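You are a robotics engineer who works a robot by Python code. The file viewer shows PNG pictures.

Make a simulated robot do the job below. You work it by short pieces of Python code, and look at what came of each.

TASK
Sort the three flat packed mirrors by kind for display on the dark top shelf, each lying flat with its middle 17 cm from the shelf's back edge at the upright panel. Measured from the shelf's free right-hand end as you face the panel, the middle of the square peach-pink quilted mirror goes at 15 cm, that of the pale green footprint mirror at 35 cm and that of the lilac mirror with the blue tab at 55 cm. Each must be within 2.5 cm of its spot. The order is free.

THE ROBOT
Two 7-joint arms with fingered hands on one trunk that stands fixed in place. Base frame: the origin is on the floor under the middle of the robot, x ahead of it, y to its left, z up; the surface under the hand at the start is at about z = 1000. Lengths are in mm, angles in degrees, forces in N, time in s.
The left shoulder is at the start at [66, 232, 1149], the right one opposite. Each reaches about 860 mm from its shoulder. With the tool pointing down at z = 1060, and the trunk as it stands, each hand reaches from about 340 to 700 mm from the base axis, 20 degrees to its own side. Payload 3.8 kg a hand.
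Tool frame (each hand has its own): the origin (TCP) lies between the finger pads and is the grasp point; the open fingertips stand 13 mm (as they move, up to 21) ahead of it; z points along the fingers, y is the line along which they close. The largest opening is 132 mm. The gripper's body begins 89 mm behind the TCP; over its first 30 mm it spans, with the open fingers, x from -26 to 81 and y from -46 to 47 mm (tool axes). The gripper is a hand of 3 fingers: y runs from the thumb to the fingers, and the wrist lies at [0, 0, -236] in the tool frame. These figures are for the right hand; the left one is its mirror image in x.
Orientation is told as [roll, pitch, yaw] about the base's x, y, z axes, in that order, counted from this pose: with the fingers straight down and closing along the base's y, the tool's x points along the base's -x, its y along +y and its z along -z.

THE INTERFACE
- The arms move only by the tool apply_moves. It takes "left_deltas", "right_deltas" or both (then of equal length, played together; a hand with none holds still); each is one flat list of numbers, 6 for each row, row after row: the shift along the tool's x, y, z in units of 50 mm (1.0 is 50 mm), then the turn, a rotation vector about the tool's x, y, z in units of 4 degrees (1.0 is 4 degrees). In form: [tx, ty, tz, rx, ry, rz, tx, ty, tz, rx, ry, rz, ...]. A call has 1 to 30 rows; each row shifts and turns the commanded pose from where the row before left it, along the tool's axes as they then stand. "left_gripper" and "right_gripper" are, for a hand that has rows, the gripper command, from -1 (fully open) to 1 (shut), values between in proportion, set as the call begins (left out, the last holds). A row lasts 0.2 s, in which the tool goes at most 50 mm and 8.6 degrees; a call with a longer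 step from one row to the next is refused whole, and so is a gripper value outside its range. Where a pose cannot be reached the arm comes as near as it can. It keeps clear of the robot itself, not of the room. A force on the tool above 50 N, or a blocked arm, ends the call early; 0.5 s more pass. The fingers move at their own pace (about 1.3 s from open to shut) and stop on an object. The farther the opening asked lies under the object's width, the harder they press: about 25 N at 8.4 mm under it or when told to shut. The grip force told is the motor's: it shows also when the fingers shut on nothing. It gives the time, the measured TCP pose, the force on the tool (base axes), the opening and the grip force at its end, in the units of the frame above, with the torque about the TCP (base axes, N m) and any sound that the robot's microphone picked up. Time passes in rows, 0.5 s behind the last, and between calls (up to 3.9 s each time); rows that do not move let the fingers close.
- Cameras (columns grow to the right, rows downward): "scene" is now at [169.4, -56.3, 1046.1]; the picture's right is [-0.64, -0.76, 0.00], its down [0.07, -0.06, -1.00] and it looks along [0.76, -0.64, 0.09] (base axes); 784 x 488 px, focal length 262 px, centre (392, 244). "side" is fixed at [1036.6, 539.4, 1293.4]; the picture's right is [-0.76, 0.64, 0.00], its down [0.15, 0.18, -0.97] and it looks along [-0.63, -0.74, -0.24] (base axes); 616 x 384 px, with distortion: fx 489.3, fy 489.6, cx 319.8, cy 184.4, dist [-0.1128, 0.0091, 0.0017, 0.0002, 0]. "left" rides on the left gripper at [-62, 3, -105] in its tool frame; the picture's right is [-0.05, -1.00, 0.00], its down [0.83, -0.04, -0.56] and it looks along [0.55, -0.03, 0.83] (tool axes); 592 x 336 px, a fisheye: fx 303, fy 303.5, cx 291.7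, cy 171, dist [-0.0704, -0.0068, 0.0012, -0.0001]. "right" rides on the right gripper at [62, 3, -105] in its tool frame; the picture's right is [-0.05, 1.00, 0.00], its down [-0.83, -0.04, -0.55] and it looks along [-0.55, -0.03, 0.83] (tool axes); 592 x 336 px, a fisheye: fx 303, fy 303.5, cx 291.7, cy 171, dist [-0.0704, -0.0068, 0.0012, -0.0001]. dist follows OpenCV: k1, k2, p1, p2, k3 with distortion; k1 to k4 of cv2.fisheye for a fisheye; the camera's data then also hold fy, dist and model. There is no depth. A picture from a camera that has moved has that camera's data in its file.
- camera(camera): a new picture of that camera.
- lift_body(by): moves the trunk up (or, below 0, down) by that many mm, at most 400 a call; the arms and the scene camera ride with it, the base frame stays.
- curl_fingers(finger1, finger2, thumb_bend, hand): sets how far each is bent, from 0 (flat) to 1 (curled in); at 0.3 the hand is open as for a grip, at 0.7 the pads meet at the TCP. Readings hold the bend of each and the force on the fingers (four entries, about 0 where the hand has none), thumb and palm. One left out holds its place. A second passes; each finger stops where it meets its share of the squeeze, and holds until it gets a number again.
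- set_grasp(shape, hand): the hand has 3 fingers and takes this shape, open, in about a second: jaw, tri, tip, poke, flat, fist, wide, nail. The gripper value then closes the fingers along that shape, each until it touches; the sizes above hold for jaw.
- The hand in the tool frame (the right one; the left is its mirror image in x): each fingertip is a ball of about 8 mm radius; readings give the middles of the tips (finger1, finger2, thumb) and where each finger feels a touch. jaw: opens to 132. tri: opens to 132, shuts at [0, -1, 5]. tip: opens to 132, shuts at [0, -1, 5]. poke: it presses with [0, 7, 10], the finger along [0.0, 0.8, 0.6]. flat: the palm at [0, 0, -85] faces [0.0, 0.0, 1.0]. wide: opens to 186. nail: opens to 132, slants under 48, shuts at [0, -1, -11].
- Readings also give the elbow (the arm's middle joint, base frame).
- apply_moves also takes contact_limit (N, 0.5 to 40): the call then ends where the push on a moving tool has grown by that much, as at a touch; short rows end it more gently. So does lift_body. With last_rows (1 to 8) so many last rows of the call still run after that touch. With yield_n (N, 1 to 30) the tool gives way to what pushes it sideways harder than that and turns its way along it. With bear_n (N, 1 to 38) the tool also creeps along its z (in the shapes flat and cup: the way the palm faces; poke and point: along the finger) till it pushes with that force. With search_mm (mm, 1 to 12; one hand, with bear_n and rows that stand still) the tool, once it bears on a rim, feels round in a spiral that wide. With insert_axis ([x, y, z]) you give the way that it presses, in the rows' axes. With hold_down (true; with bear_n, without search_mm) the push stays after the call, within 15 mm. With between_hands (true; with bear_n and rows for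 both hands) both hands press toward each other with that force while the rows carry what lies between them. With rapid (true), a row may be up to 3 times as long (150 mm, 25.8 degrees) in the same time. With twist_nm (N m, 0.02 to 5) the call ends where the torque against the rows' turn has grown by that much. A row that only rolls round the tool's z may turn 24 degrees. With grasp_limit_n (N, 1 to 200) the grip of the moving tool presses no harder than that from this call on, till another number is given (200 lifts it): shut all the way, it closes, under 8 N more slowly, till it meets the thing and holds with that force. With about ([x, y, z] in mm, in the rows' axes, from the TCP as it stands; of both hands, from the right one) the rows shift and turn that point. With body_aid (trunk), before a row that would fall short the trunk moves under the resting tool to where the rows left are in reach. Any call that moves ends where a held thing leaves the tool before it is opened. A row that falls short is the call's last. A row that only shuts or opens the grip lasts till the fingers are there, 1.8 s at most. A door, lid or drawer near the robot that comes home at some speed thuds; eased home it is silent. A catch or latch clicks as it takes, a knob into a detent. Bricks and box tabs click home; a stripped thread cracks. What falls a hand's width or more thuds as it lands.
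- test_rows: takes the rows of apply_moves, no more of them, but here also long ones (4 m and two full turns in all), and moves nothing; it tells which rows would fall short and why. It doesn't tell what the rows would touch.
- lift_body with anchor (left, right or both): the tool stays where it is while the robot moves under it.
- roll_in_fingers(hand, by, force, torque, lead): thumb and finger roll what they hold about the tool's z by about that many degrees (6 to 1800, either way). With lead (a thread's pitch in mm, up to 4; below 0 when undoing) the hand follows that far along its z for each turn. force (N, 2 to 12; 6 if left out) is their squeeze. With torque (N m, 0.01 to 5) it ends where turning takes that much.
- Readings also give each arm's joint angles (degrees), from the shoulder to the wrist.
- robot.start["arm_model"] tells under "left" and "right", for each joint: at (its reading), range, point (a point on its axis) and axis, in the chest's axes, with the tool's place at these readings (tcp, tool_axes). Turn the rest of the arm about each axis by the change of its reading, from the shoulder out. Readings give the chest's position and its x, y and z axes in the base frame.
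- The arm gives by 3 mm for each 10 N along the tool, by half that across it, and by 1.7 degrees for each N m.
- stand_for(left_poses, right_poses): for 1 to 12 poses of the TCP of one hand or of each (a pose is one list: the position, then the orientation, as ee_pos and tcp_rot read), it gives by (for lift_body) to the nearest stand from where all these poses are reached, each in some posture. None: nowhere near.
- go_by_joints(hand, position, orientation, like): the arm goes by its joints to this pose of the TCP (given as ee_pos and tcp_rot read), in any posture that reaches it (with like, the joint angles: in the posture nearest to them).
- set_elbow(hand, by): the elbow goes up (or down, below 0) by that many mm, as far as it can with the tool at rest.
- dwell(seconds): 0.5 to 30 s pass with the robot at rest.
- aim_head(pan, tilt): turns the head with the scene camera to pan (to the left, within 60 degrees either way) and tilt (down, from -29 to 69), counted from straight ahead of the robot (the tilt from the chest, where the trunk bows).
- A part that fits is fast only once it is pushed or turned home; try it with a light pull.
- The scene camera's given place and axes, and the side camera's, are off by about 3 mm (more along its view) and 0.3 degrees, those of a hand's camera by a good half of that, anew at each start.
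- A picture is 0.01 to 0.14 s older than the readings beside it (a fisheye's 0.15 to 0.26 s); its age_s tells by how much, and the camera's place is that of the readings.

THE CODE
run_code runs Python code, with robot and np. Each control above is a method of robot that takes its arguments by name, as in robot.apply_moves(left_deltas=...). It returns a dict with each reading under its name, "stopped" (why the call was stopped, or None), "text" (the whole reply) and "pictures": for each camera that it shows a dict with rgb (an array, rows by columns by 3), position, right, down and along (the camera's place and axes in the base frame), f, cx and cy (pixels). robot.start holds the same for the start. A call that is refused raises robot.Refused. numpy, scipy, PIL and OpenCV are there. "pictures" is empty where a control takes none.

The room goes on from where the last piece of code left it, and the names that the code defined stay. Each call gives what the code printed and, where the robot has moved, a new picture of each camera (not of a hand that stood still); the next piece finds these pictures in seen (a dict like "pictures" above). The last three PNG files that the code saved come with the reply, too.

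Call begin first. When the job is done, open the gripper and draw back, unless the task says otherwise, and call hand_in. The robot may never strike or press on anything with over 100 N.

Request:
begin()

```text
The code runs in /workdir/runs/start0.
clock: 0.0
left_ee_pos: [304.1, -4.2, 1207.2]
left_tcp_rot: [-0.1, 0.0, 0.1]
left_contact_force: [-0.1, -0.1, -0.2]
left_moment: [0.0, -0.03, -0.01]
left_width: 131.8
left_gripper_force: 0.1
left_shape: jaw
left_bend: [0.3, 0.3, 0.3]
left_finger forces: [0.0, 0.0, 0.0, 0.0, 0.1, 0.0]
left_fingertips: [[-11.8, 74.0, 5.0], [12.0, 73.1, 5.3], [0.6, -75.3, 3.8]]
left_joint angles: [140.3, 43.3, -59.3, 99.6, -50.9, 107.1, 9.3]
left_elbow: [326.5, 274.1, 1335.5]
right_ee_pos: [292.3, -327.6, 1205.6]
right_tcp_rot: [0.0, -0.1, 0.0]
right_contact_force: [1.1, -0.5, -0.1]
right_moment: [0.03, 0.03, 0.02]
right_width: 132.0
right_gripper_force: 0.1
right_shape: jaw
right_bend: [0.3, 0.3, 0.3]
right_finger forces: [0.0, 0.1, 0.0, 0.0, 0.0, 0.1]
right_fingertips: [[12.1, 74.1, 5.2], [-12.3, 74.0, 5.0], [0.2, -75.4, 4.5]]
right_joint angles: [42.6, 132.4, 13.4, 109.4, -37.6, 105.5, 126.5]
right_elbow: [54.7, -480.9, 1340.2]
trunk travel left (down, up): [-425.0, 57.0]
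chest position: [23.0, 0.0, 1128.5]
chest axes: [[0.9395, 0.0, -0.3425], [0.0, 1.0, 0.0], [0.3425, 0.0, 0.9395]]
head pan, tilt: [-40.1, -5.2]
at 0 s; pictures: scene, right, left, side
```

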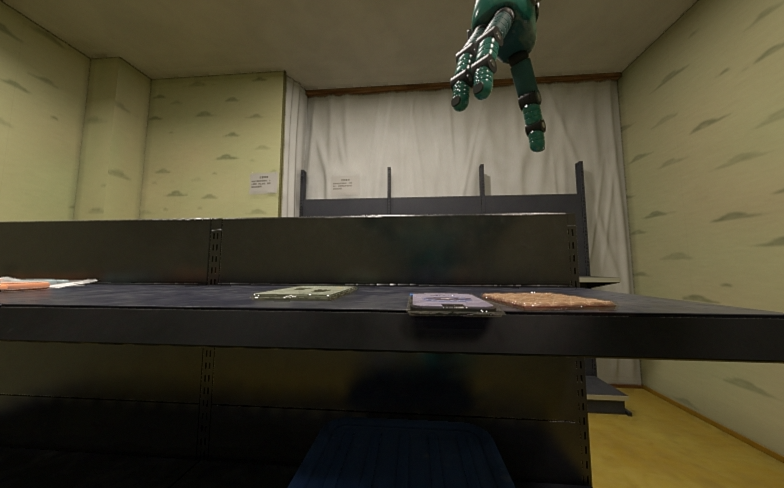

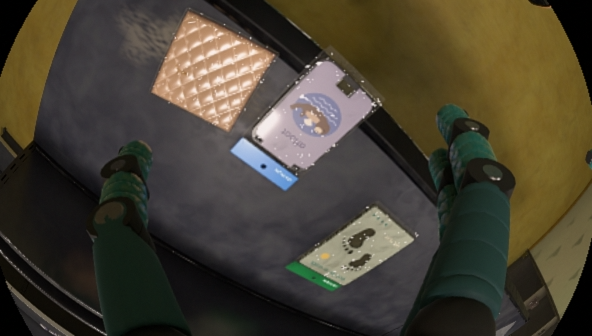

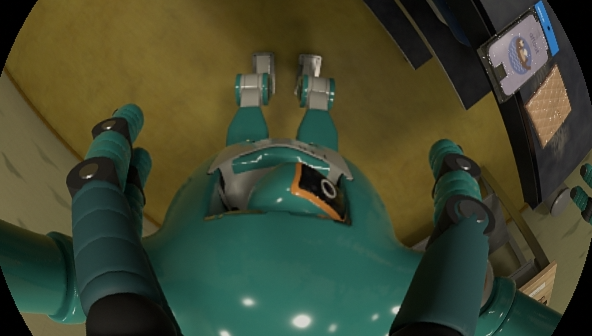

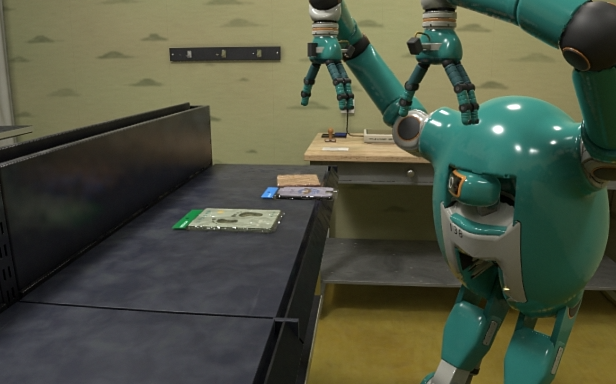

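```python
import numpy as np, cv2
from PIL import Image
S=robot.start
print(S.keys())
for k,v in S['pictures'].items():
    print(k,{a:(b if a!='rgb' else b.shape) for a,b in v.items()})
print(S['arm_model'])
def save(p,name,scale=2,box=None):
    im=Image.fromarray(np.asarray(p['rgb'] if isinstance(p,dict) else p).astype(np.uint8))
    if box: im=im.crop(box)
    im=im.resize((int(im.width*scale),int(im.height*scale)),Image.BICUBIC)
    im.save(name)
save(S['pictures']['scene'],'a.png',2)
save(S['pictures']['right'],'b.png',3)
save(S['pictures']['side'],'c.png',3)
```

```text
dict_keys(['stopped', 'text', 'clock', 'left_ee_pos', 'left_tcp_rot', 'left_contact_force', 'left_moment', 'left_width', 'left_gripper_force', 'left_shape', 'left_bend', 'left_finger forces', 'left_fingertips', 'left_joint angles', 'left_elbow', 'right_ee_pos', 'right_tcp_rot', 'right_contact_force', 'right_moment', 'right_width', 'right_gripper_force', 'right_shape', 'right_bend', 'right_finger forces', 'right_fingertips', 'right_joint angles', 'right_elbow', 'trunk travel left (down, up)', 'chest position', 'chest axes', 'head pan, tilt', 'pictures', 'arm_model'])
scene {'position': array([ 169.4,  -56.3, 1046.1]), 'right': array([-0.6444, -0.7647,  0.    ]), 'down': array([ 0.0698, -0.0588, -0.9958]), 'along': array([ 0.7615, -0.6417,  0.0913]), 'f': 261.7, 'cx': 392.0, 'cy': 244.0, 'age_s': 0.021, 'rgb': (488, 784, 3)}
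right {'position': array([ 231.8, -323.9, 1310.8]), 'right': array([5.160e-02, 9.986e-01, 3.000e-04]), 'down': array([ 0.8298, -0.0431,  0.5564]), 'along': array([ 0.5556, -0.0284, -0.8309]), 'f': 303.0, 'cx': 291.7, 'cy': 171.0, 'fy': 303.5, 'dist': array([-0.0704, -0.0068,  0.0012, -0.0001]), 'model': 'fisheye', 'age_s': 0.261, 'rgb': (336, 592, 3)}
left {'position': array([ 365. ,   -2.1, 1311.3]), 'right': array([ 0.0533, -0.9986,  0.0016]), 'down': array([-0.8304, -0.0434,  0.5554]), 'along': array([-0.5545, -0.0309, -0.8316]), 'f': 303.0, 'cx': 291.7, 'cy': 171.0, 'fy': 303.5, 'dist': array([-0.0704, -0.0068,  0.0012, -0.0001]), 'model': 'fisheye', 'age_s': 0.207, 'rgb': (336, 592, 3)}
side {'position': array([1036.6,  539.4, 1293.4]), 'right': array([-0.7646,  0.6445,  0.    ]), 'down': array([ 0.1542,  0.1829, -0.971 ]), 'along': array([-0.6258, -0.7424, -0.2392]), 'f': 489.3, 'cx': 319.8, 'cy': 184.4, 'fy': 489.6, 'dist': array([-0.1128,  0.0091,  0.0017,  0.0002,  0.    ]), 'model': 'radial', 'age_s': 0.115, 'rgb': (384, 616, 3)}
{'left': {'at': [140.27, 43.35, -59.28, 99.65, -50.85, 107.06, 9.28], 'range': [[-66.0, 170.0], [-23.0, 147.0], [-147.0, 147.0], [2.0, 144.0], [-164.0, 164.0], [-115.0, 115.0], [-172.0, 172.0]], 'point': [[20.0, 173.9, 0.0], [33.0, 232.2, 34.5], [88.5, 253.2, 110.9], [213.6, 275.1, 299.8], [206.2, 187.0, 346.0], [156.7, -3.9, 391.5], [175.6, -4.0, 339.9]], 'axis': [[0.0, -0.9553, -0.2955], [-0.769, -0.1889, 0.6106], [-0.5737, -0.2172, -0.7897], [0.8051, -0.3268, -0.495], [0.2446, 0.9432, -0.2249], [0.9273, -0.1599, 0.3384], [-0.3425, 0.0018, 0.9395]], 'slides': [False, False, False, False, False, False, False], 'tcp': [237.7, -4.3, 169.5], 'tool_axes': [[-0.9395, -0.0015, -0.3425], [-0.0008, 1.0, -0.0022], [0.3425, -0.0018, -0.9395]]},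 'right': {'at': [42.65, 132.36, 13.43, 109.42, -37.63, 105.46, 126.48], 'range': [[-66.0, 170.0], [-23.0, 147.0], [-147.0, 147.0], [2.0, 144.0], [-164.0, 164.0], [-115.0, 115.0], [-172.0, 172.0]], 'point': [[20.0, -173.9, 0.0], [33.8, -241.3, 5.2], [6.0, -316.0, 59.9], [-42.1, -480.4, 209.9], [16.1, -444.1, 282.3], [144.8, -328.2, 386.9], [163.7, -328.2, 335.3]], 'axis': [[0.0, -0.9553, 0.2955], [-0.7355, -0.2002, -0.6472], [-0.2882, -0.7722, 0.5663], [-0.7672, 0.5401, 0.346], [0.6362, 0.5725, 0.5171], [-0.558, 0.8044, -0.204], [0.3439, 0.0004, -0.939]], 'slides': [False, False, False, False, False, False, False], 'tcp': [226.1, -328.1, 165.0], 'tool_axes': [[-0.939, 0.0006, -0.3439], [0.0004, 1.0, 0.0006], [0.3439, 0.0004, -0.939]]}}
at 0 s; pictures: a.png, b.png, c.png
```

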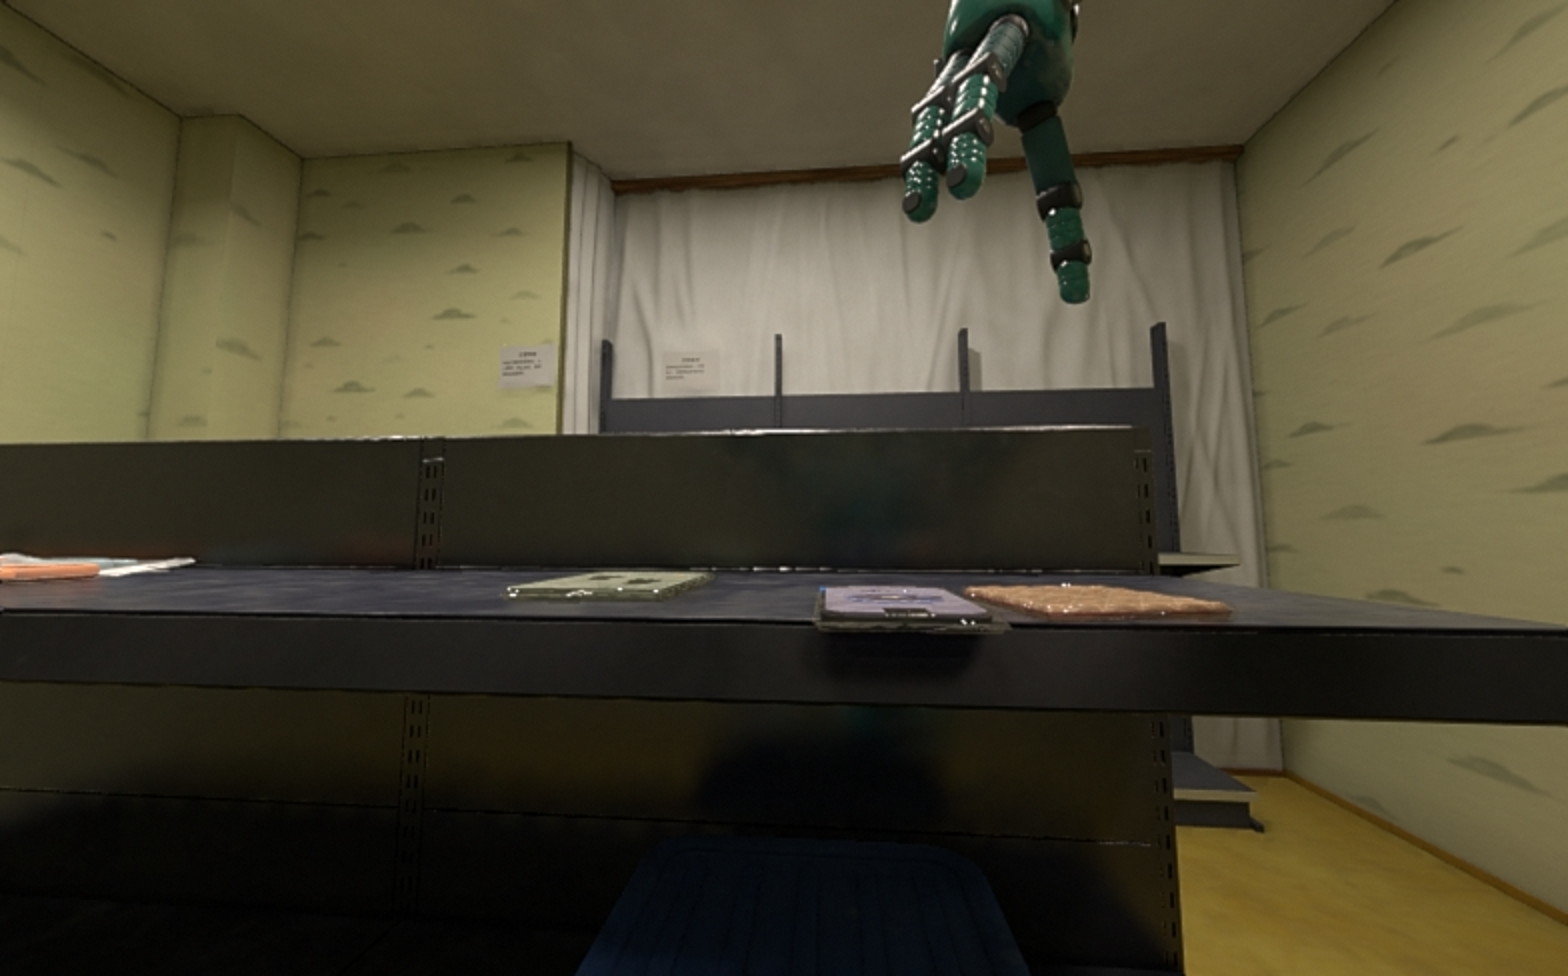

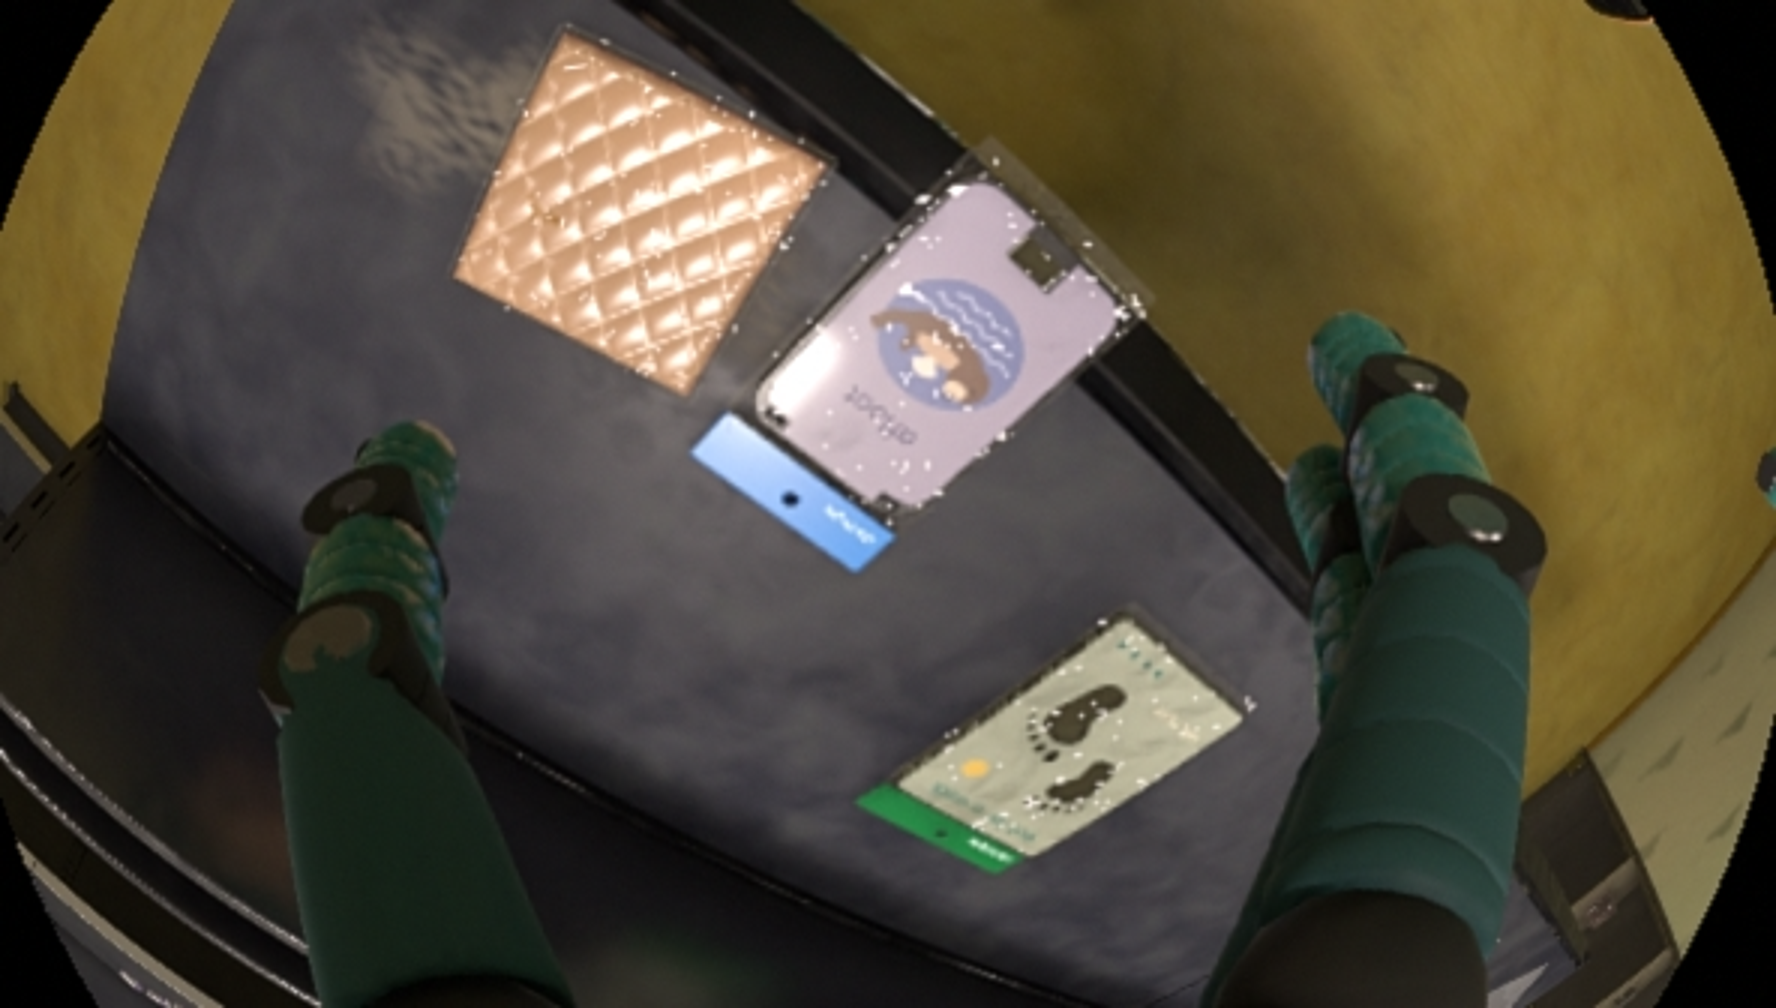

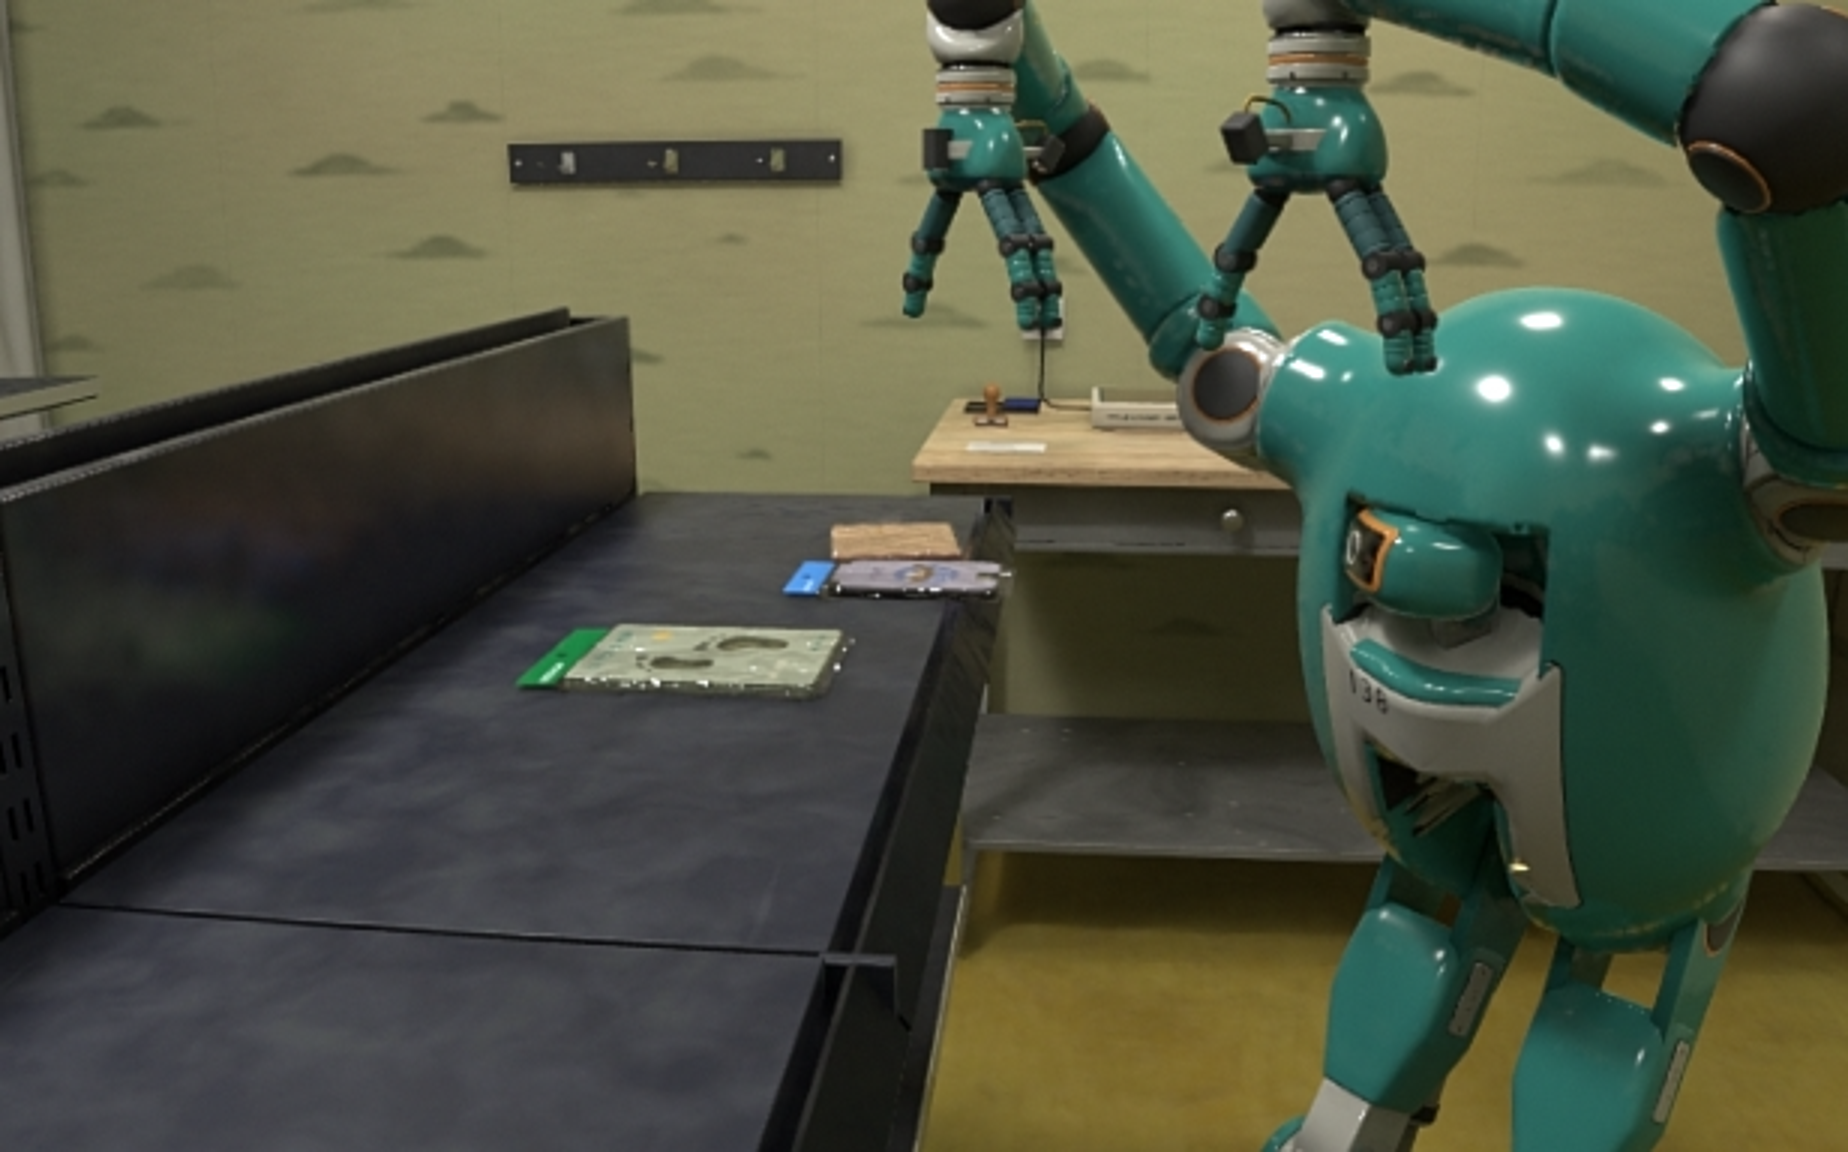

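```python
from scipy.spatial.transform import Rotation as Rot
def proj(p,P):
    P=np.asarray(P,float); d=P-p['position']
    x=d@p['right'];y=d@p['down'];z=d@p['along']
    fx=p['f'];fy=p.get('fy',fx)
    m=p.get('model')
    if m=='fisheye':
        r=np.hypot(x,y); th=np.arctan2(r,z); k=p['dist']
        td=th*(1+k[0]*th**2+k[1]*th**4+k[2]*th**6+k[3]*th**8)
        s=td/np.maximum(r,1e-9); u=x*s; v=y*s
        bad=th>1.5
    else:
        bad=z<=1
        z=np.where(bad,1,z)
        u=x/z;v=y/z
        if m=='radial':
            k1,k2,p1,p2,k3=p['dist']; r2=u*u+v*v
            bad=bad|(r2>1.5)
            c=1+k1*r2+k2*r2**2+k3*r2**3
            u,v=u*c+2*p1*u*v+p2*(r2+2*u*u), v*c+p1*(r2+2*v*v)+2*p2*u*v
    U=np.where(bad,-1e4,fx*u+p['cx']);V=np.where(bad,-1e4,fy*v+p['cy'])
    return np.stack([U,V],-1)
def ray(p,u,v):
    fx=p['f'];fy=p.get('fy',fx);m=p.get('model')
    a=(u-p['cx'])/fx;b=(v-p['cy'])/fy
    if m=='fisheye':
        td=np.hypot(a,b);th=td;k=p['dist']
        for i in range(30):
            th=td/(1+k[0]*th**2+k[1]*th**4+k[2]*th**6+k[3]*th**8)
        d=np.array([a/td*np.sin(th),b/td*np.sin(th),np.cos(th)])
    elif m=='radial':
        q=cv2.undistortPoints(np.array([[[a,b]]],float),np.eye(3),np.array(p['dist']))[0,0]
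        d=np.array([q[0],q[1],1])
    else: d=np.array([a,b,1])
    w=d[0]*p['right']+d[1]*p['down']+d[2]*p['along']
    return w/np.linalg.norm(w)
def onz(p,u,v,z=1000):
    w=ray(p,u,v);return p['position']+w*(z-p['position'][2])/w[2]
def tri(obs):
    A=np.zeros((3,3));b=np.zeros(3)
    for p,u,v in obs:
        w=ray(p,u,v);M=np.eye(3)-np.outer(w,w);A+=M;b+=M@p['position']
    X=np.linalg.solve(A,b)
    return X,[np.round(proj(p,X)-[u,v],1) for p,u,v in obs]
R_=S['pictures']['right'];SD=S['pictures']['side'];SC=S['pictures']['scene'];L_=S['pictures']['left']
def c3(u,v): return (u+.5)/3-.5,(v+.5)/3-.5
def c2(u,v): return (u+.5)/2-.5,(v+.5)/2-.5
print('back corner',tri([(R_,*c3(105,428)),(SD,*c3(637,493)),(SC,*c2(1153,575))]))
print('green tab L',tri([(R_,*c3(997,874)),(SD,*c3(516,687))]))
print('green tab R',tri([(R_,*c3(856,802)),(SD,*c3(574,629))]))
print('blue tab L',tri([(R_,*c3(857,573)),(SD,*c3(783,594))]))
print('blue tab R',tri([(R_,*c3(692,453)),(SD,*c3(804,562))]))
print('peach',tri([(R_,*c3(455,275)),(SD,*c3(832,525)),(SC,*c2(1103,586))]))
print('peach',tri([(R_,*c3(566,32)),(SD,*c3(950,523)),(SC,*c2(1231,605))]))
for n,uv in dict(corner=(105,428),end1=(232,0),end2=(150,190),back1=(300,610),back2=(700,845),back3=(1050,995),front1=(1310,610),front2=(900,220),front3=(620,0)).items():
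    print(n,onz(R_,*c3(*uv)).round(1))
for n,uv in dict(corner=(637,493),frontcorner=(985,498),seamb=(62,905),seamf=(822,953)).items():
    print(n,onz(SD,*c3(*uv)).round(1))
```

```text
back corner (array([ 359.20517225, -765.9392683 , 1002.3377339 ]), [array([-0.2,  0.9]), array([0.3, 0.3]), array([0.3, 0. ])])
green tab L (array([ 703.98001163, -274.11917394, 1004.69938423]), [array([ 0.1, -0.1]), array([-0.1, -0.1])])
green tab R (array([ 624.44900493, -355.76271339, 1005.825663  ]), [array([-0.5,  0.9]), array([0.6, 0.6])])
blue tab L (array([ 464.31701335, -343.56335472, 1006.28888122]), [array([ 0.3, -0.4]), array([-0.2, -0.1])])
blue tab R (array([ 402.49560186, -405.01303707, 1008.12612858]), [array([-0.3,  0.5]), array([0.2, 0.1])])
peach (array([ 316.82033488, -487.49641689, 1010.65670771]), [array([-0.4,  0.4]), array([0.2, 0.5]), array([ 0. , -0.6])])
peach (array([ 233.28131466, -428.02821854, 1010.42865475]), [array([0.2, 0.3]), array([-0.1,  0.5]), array([ 0.8, -1.3])])
corner [ 358.6 -767.6 1000. ]
end1 [ 169.5 -588.5 1000. ]
end2 [ 240.7 -663.4 1000. ]
back1 [ 486.4 -653.1 1000. ]
back2 [ 672.3 -452.3 1000. ]
back3 [ 910.8 -218.9 1000. ]
front1 [ 508.  -122.4 1000. ]
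front2 [ 316.3 -319.8 1000. ]
front3 [ 224.7 -410.9 1000. ]
corner [ 352.2 -781.  1000. ]
frontcorner [ 100.6 -533.2 1000. ]
seamb [ 979.6 -136.6 1000. ]
seamf [ 739.8  101.5 1000. ]
at 0 s; pictures: none, as the robot has not moved
```

```python
O=np.array([358.,-768.,0]);ang=np.radians(45)
es=np.array([np.cos(ang),np.sin(ang),0]);ed=np.array([-np.sin(ang),np.cos(ang),0]);ez=np.array([0,0,1.])
def W(s,d,z): return O+s*es+d*ed+z*ez
def SH(P):
    P=np.asarray(P,float)-O;return np.array([P@es,P@ed,P[2]])
def top(p,name=None,z=1000,s0=-60,s1=800,d0=-40,d1=420,k=2.,grid=50,marks=()):
    ss=s1-np.arange(int((s1-s0)*k))/k;dd=d0+np.arange(int((d1-d0)*k))/k
    Sg,Dg=np.meshgrid(ss,dd)
    P=O+Sg[...,None]*es+Dg[...,None]*ed+z*ez
    uv=proj(p,P).astype(np.float32)
    im=cv2.remap(np.asarray(p['rgb']).astype(np.uint8),uv[...,0],uv[...,1],cv2.INTER_CUBIC)
    im=(255*(im/255.)**0.75).astype(np.uint8)
    if grid:
        ov=im.copy()
        for s in range(int(np.ceil(s0/grid))*grid,int(s1),grid):
            x=int((s1-s)*k);cv2.line(ov,(x,0),(x,im.shape[0]),(255,255,0),1);cv2.putText(im,str(s),(x+2,12),0,.45,(255,255,255),1);cv2.putText(ov,str(s),(x+2,12),0,.45,(255,255,255),1)
        for d in range(int(np.ceil(d0/grid))*grid,int(d1),grid):
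            y=int((d-d0)*k);cv2.line(ov,(0,y),(im.shape[1],y),(255,255,0),1);cv2.putText(im,str(d),(2,y-2),0,.45,(255,255,255),1);cv2.putText(ov,str(d),(2,y-2),0,.45,(255,255,255),1)
        im=cv2.addWeighted(im,.7,ov,.3,0)
    for s,d in marks:
        cv2.circle(im,(int((s1-s)*k),int((d-d0)*k)),4,(255,0,0),-1)
    if name: Image.fromarray(im).save(name)
    return im
tg=[(150,170),(350,170),(550,170)]
top(R_,'a.png',1001,marks=tg);top(R_,'b.png',1011,marks=tg);top(SD,'c.png',1001,s1=950,k=1.7,marks=tg);
```

```text
at 0 s; pictures: a.png, b.png, c.png
```

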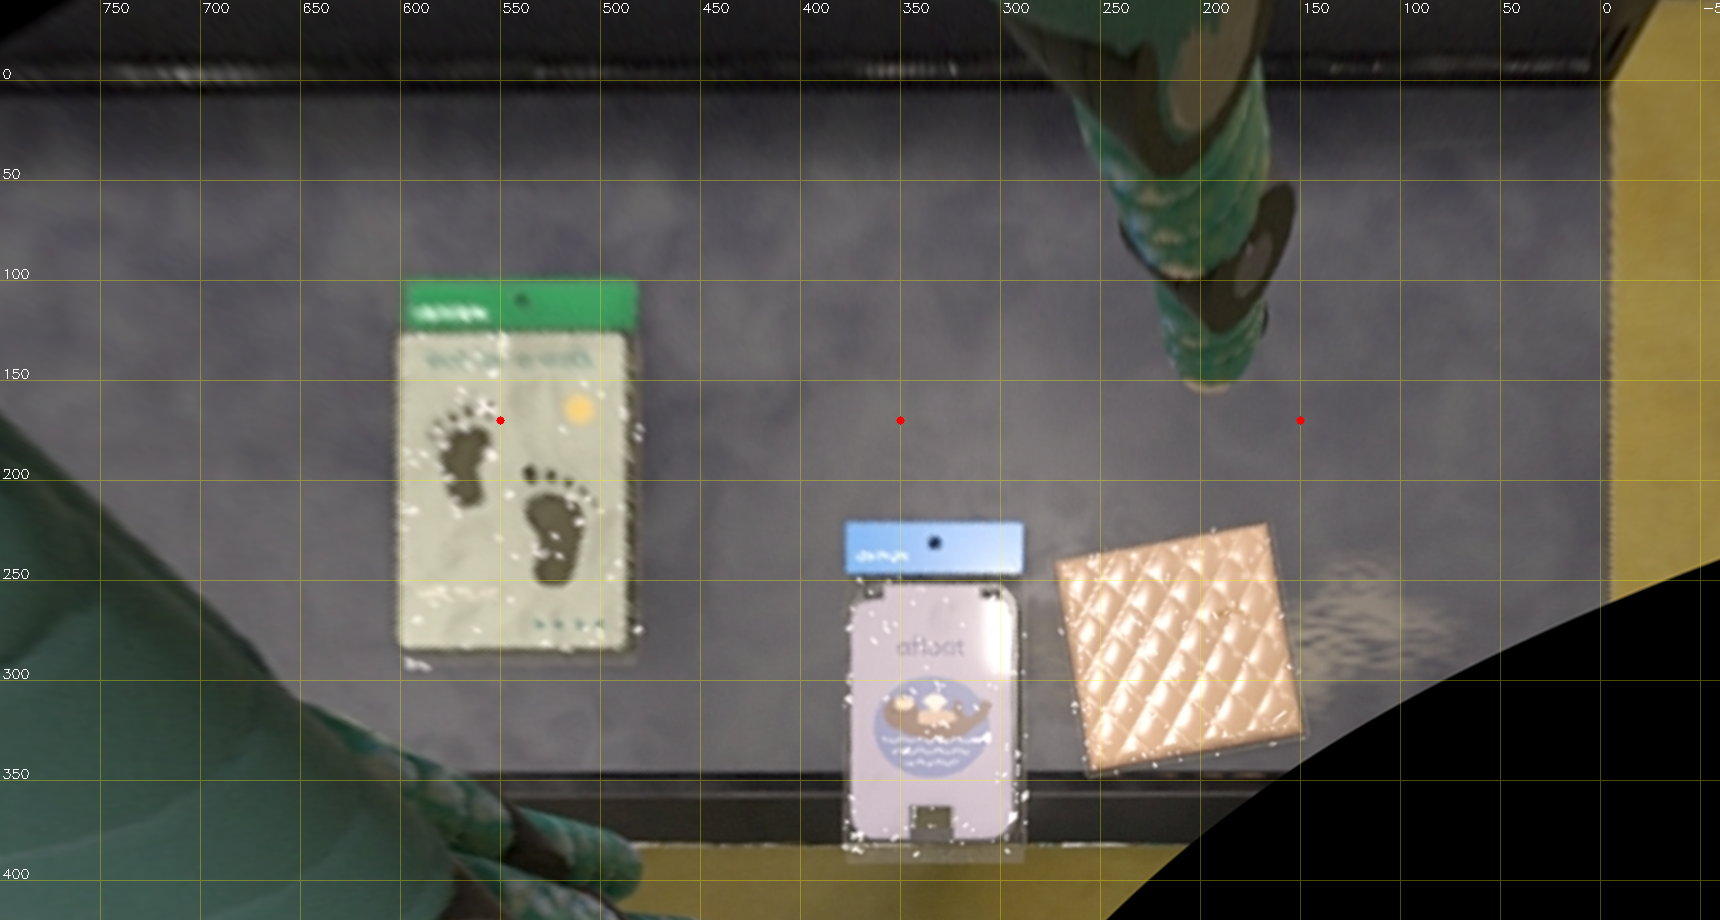

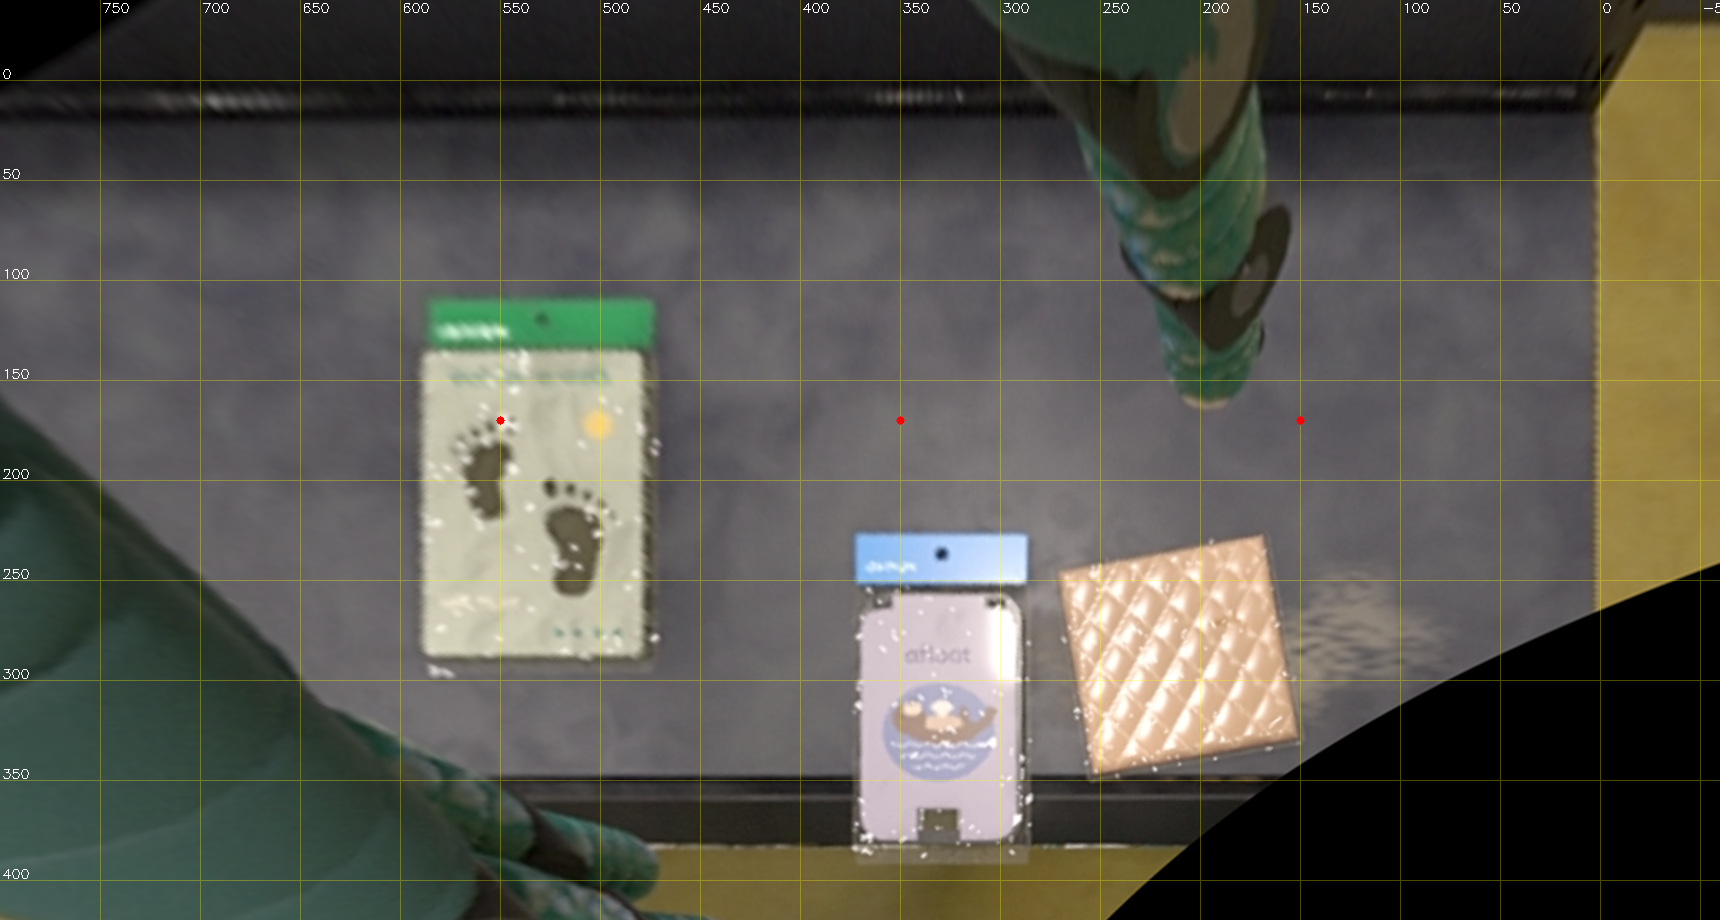

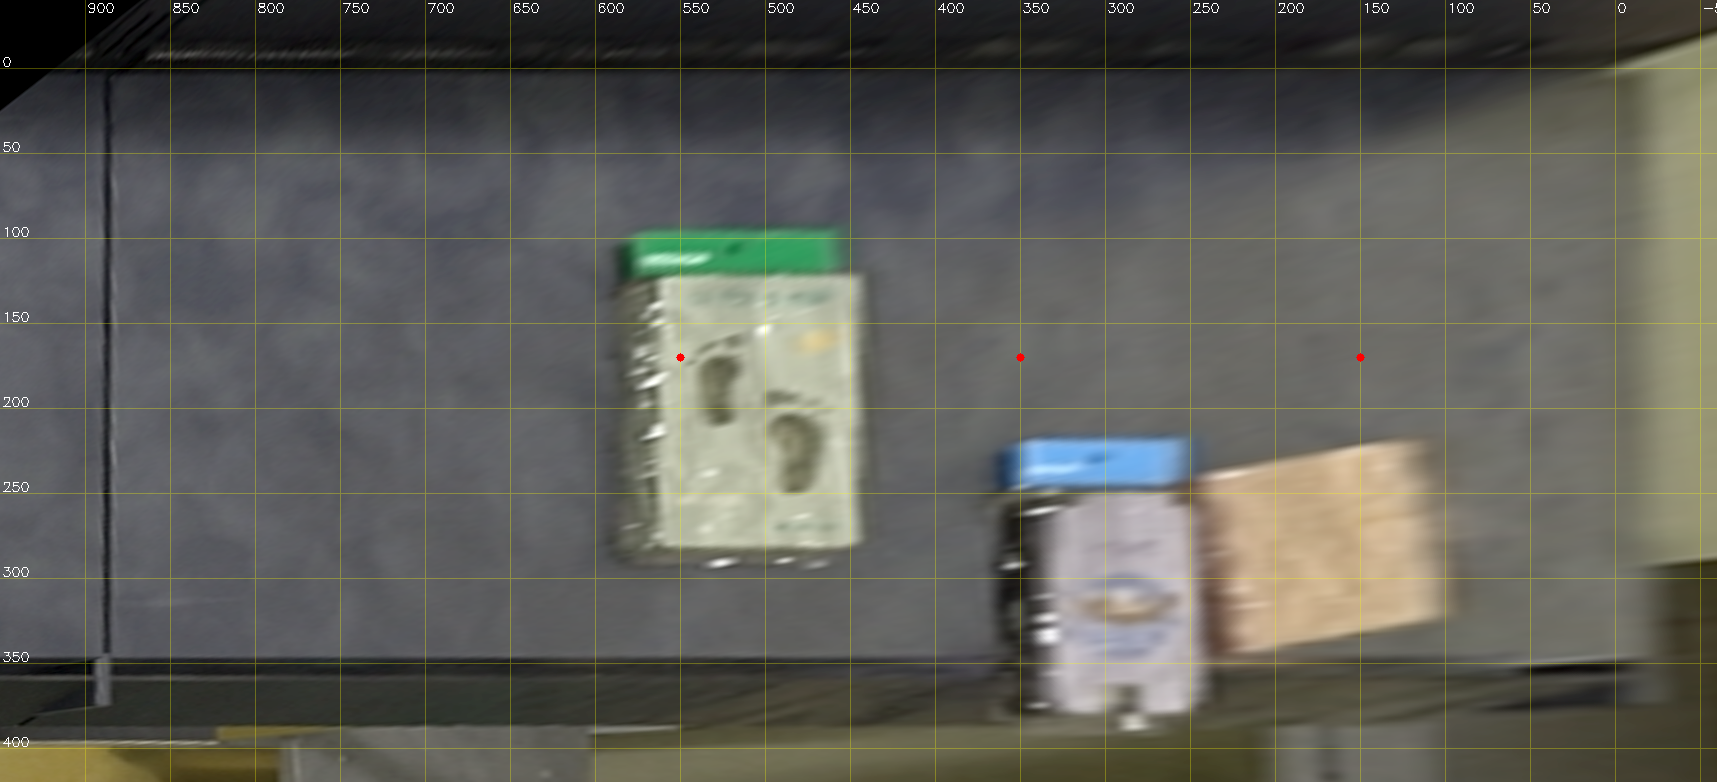

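```python
R0=np.diag([-1.,1,-1])
def Rm(rpy): return Rot.from_euler('xyz',rpy,degrees=True).as_matrix()@R0
def rpy_of(R): return Rot.from_matrix(R@R0.T).as_euler('xyz',degrees=True)
last=dict(S)
def upd(r):
    global last
    last={**last,**{k:v for k,v in r.items() if k!='pictures'}}
    return r
def cur(h='right'): return np.array(last[h+'_ee_pos'],float),Rm(last[h+'_tcp_rot'])
def rows_between(p0,Ra,p1,Rb,step=25,rstep=5,n=None):
    rv=Rot.from_matrix(Ra.T@Rb).as_rotvec()
    if n is None: n=int(max(1,np.ceil(np.linalg.norm(p1-p0)/step),np.ceil(np.degrees(np.linalg.norm(rv))/rstep)))
    out=[];R=Ra.copy()
    for i in range(n):
        out.append(list(R.T@(p1-p0)/n/50)+list(np.degrees(rv)/n/4))
        R=R@Rot.from_rotvec(rv/n).as_matrix()
    return out
def flat(rows): return [float(x) for r in rows for x in r]
def show(r,h='right'):
    print('stop',r.get('stopped'),'| sdz',SH(r[h+'_ee_pos']).round(1),'rot',r[h+'_tcp_rot'],'F',r[h+'_contact_force'],'M',r[h+'_moment'],'w',r[h+'_width'],'gf',r[h+'_gripper_force'])
    print('   tips',r[h+'_fingertips'],'ff',r[h+'_finger forces'],'q',r[h+'_joint angles'],'elbow',r[h+'_elbow'])
def goto(p,rpy=None,h='right',step=25,rstep=5,**kw):
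    p0,Ra=cur(h);Rb=Ra if rpy is None else Rm(rpy)
    rows=rows_between(p0,Ra,np.array(p,float),Rb,step,rstep)
    for i in range(0,len(rows),30):
        r=upd(robot.apply_moves(**{h+'_deltas':flat(rows[i:i+30])},**kw))
        if r['stopped']: break
    show(r,h);return r
def test(ways,h='right'):
    p0,Ra=cur(h);rows=[]
    for p,rpy in ways:
        Rb=Rm(rpy);rows+=rows_between(p0,Ra,np.array(p,float),Rb,n=3);p0,Ra=np.array(p,float),Rb
    print(robot.test_rows(**{h+'_deltas':flat(rows)})['text'])
for yaw in(-45,135):
  for s,d in[(211,288),(150,170),(530,205),(350,120),(330,310),(550,175)]:
    print(yaw,s,d,robot.stand_for(right_poses=[[*map(float,W(s,d,1018)),0,0,yaw]])['text'])
test([(W(211,288,1150),[0,0,-45]),(W(211,288,1018),[0,0,-45]),(W(150,170,1018),[0,0,-45]),(W(530,205,1060),[0,0,-45]),(W(530,205,1018),[0,0,-45]),(W(350,120,1018),[0,0,-45]),(W(330,310,1018),[0,0,-45]),(W(550,175,1018),[0,0,-45])])
```

```text
-45 211 288 by: 0.0
-45 150 170 by: 0.0
-45 530 205 by: 0.0
-45 350 120 by: 0.0
-45 330 310 by: 0.0
-45 550 175 by: 0.0
135 211 288 by: 0.0
135 150 170 by: 0.0
135 530 205 by: 0.0
135 350 120 by: 0.0
135 330 310 by: 0.0
135 550 175 by: 0.0
right hand would fall short: row 21, 22 (row 21: joint 1, 3, 7 at its end (1 is at the shoulder); short by 43.0 mm and 0.0 degrees; another posture of the arm reaches the last pose; with body_aid the robot looks for a place from which the rows are in reach)
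right fingertips at the last pose, as now bent (base frame): [[667.0, -195.0, 1013.0], [684.0, -212.0, 1013.0], [570.0, -309.0, 1014.0]]
at 0 s; pictures: scene, side
```

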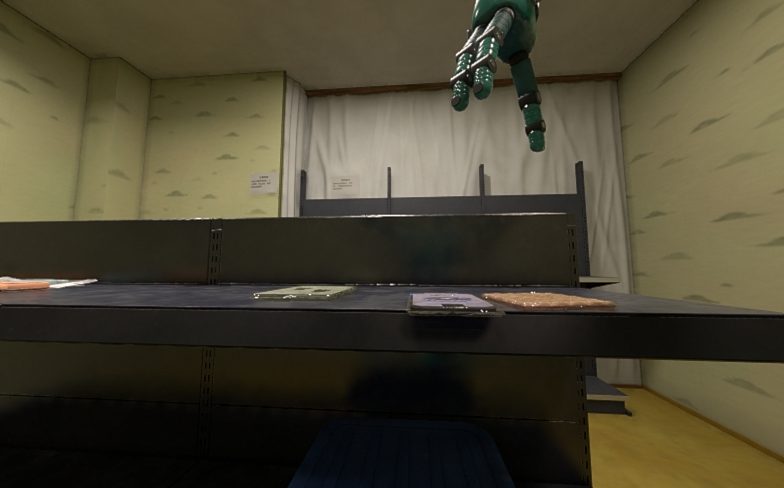

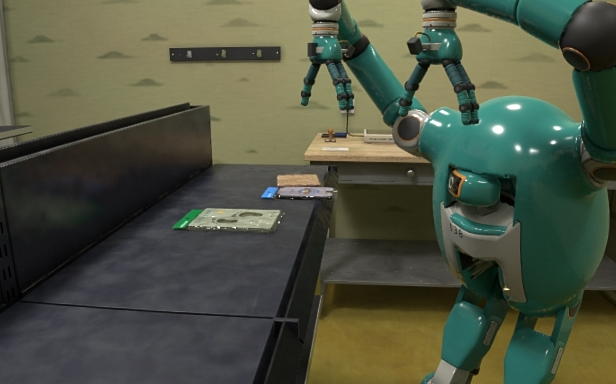

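```python
r=goto(W(150,230,1170),[0,0,-40])
print(r['text'])
```

```text
stop None | sdz [ 147.9  230.  1170.7] rot [0.3, 0.4, -39.8] F [1.1, -0.3, 0.1] M [-0.01, -0.01, -0.02] w 132.0 gf 0.0
   tips [[12.1, 74.1, 5.2], [-12.3, 74.0, 5.0], [0.2, -75.4, 4.5]] ff [0.0, 0.0, 0.0, 0.0, 0.1, 0.0] q [63.3, 135.1, -30.3, 97.8, -50.5, 103.2, 132.8] elbow [15.5, -493.0, 1320.4]
clock: 2.3
left_ee_pos: [304.1, -4.1, 1207.1]
left_tcp_rot: [-0.1, 0.0, 0.1]
left_contact_force: [-0.4, 0.7, 0.8]
left_moment: [-0.01, -0.03, -0.01]
left_width: 131.8
left_gripper_force: 0.1
left_shape: jaw
left_bend: [0.3, 0.3, 0.3]
left_finger forces: [0.0, 0.0, 0.0, 0.0, 0.0, 0.0]
left_fingertips: [[-11.8, 74.0, 5.0], [12.0, 73.1, 5.3], [0.6, -75.3, 3.8]]
left_joint angles: [140.1, 43.4, -59.3, 99.7, -50.9, 107.0, 9.3]
left_elbow: [326.5, 274.1, 1335.5]
right_ee_pos: [300.0, -500.8, 1170.7]
right_tcp_rot: [0.3, 0.4, -39.8]
right_contact_force: [1.1, -0.3, 0.1]
right_moment: [-0.01, -0.01, -0.02]
right_width: 132.0
right_gripper_force: 0.0
right_shape: jaw
right_bend: [0.3, 0.3, 0.3]
right_finger forces: [0.0, 0.0, 0.0, 0.0, 0.1, 0.0]
right_fingertips: [[12.1, 74.1, 5.2], [-12.3, 74.0, 5.0], [0.2, -75.4, 4.5]]
right_joint angles: [63.3, 135.1, -30.3, 97.8, -50.5, 103.2, 132.8]
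right_elbow: [15.5, -493.0, 1320.4]
right joints allow a turn about the tool's z of: [50.0, -310.0]
trunk travel left (down, up): [-425.0, 57.0]
chest position: [22.8, 0.0, 1128.9]
chest axes: [[0.9399, 0.0, -0.3413], [0.0, 1.0, 0.0], [0.3413, 0.0, 0.9399]]
head pan, tilt: [-40.1, -5.2]
at 2 s; pictures: scene, right, side
```

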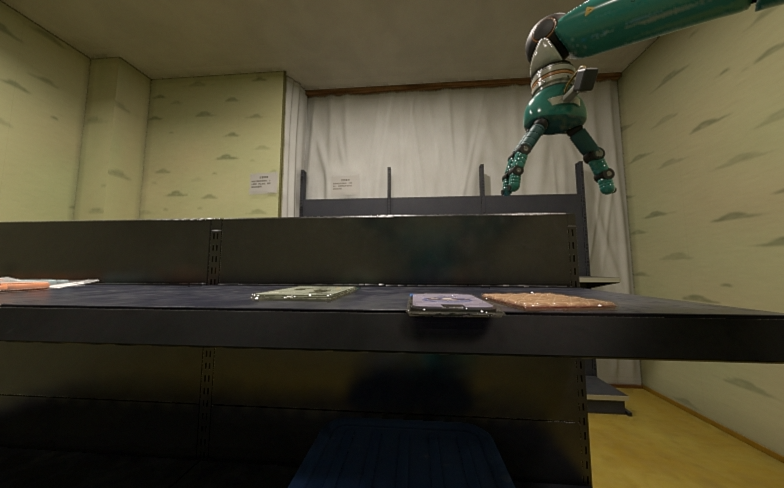

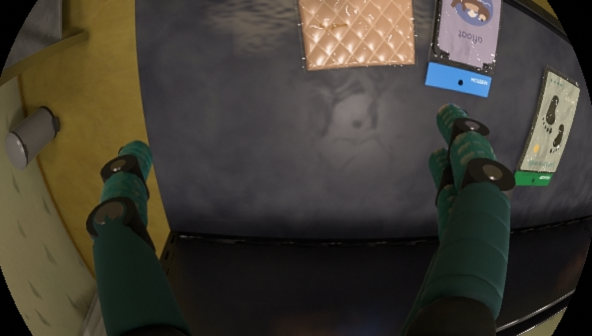

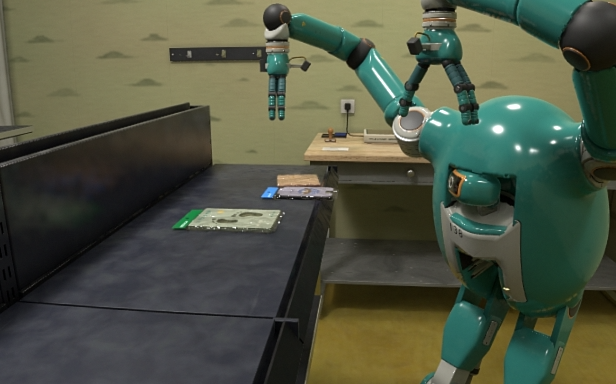

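```python
V1=seen['right']
top(V1,'a.png',1001,marks=tg,s1=650,k=2.4)
save(V1,'b.png',3)
```

```text
at 2 s; pictures: a.png, b.png
```

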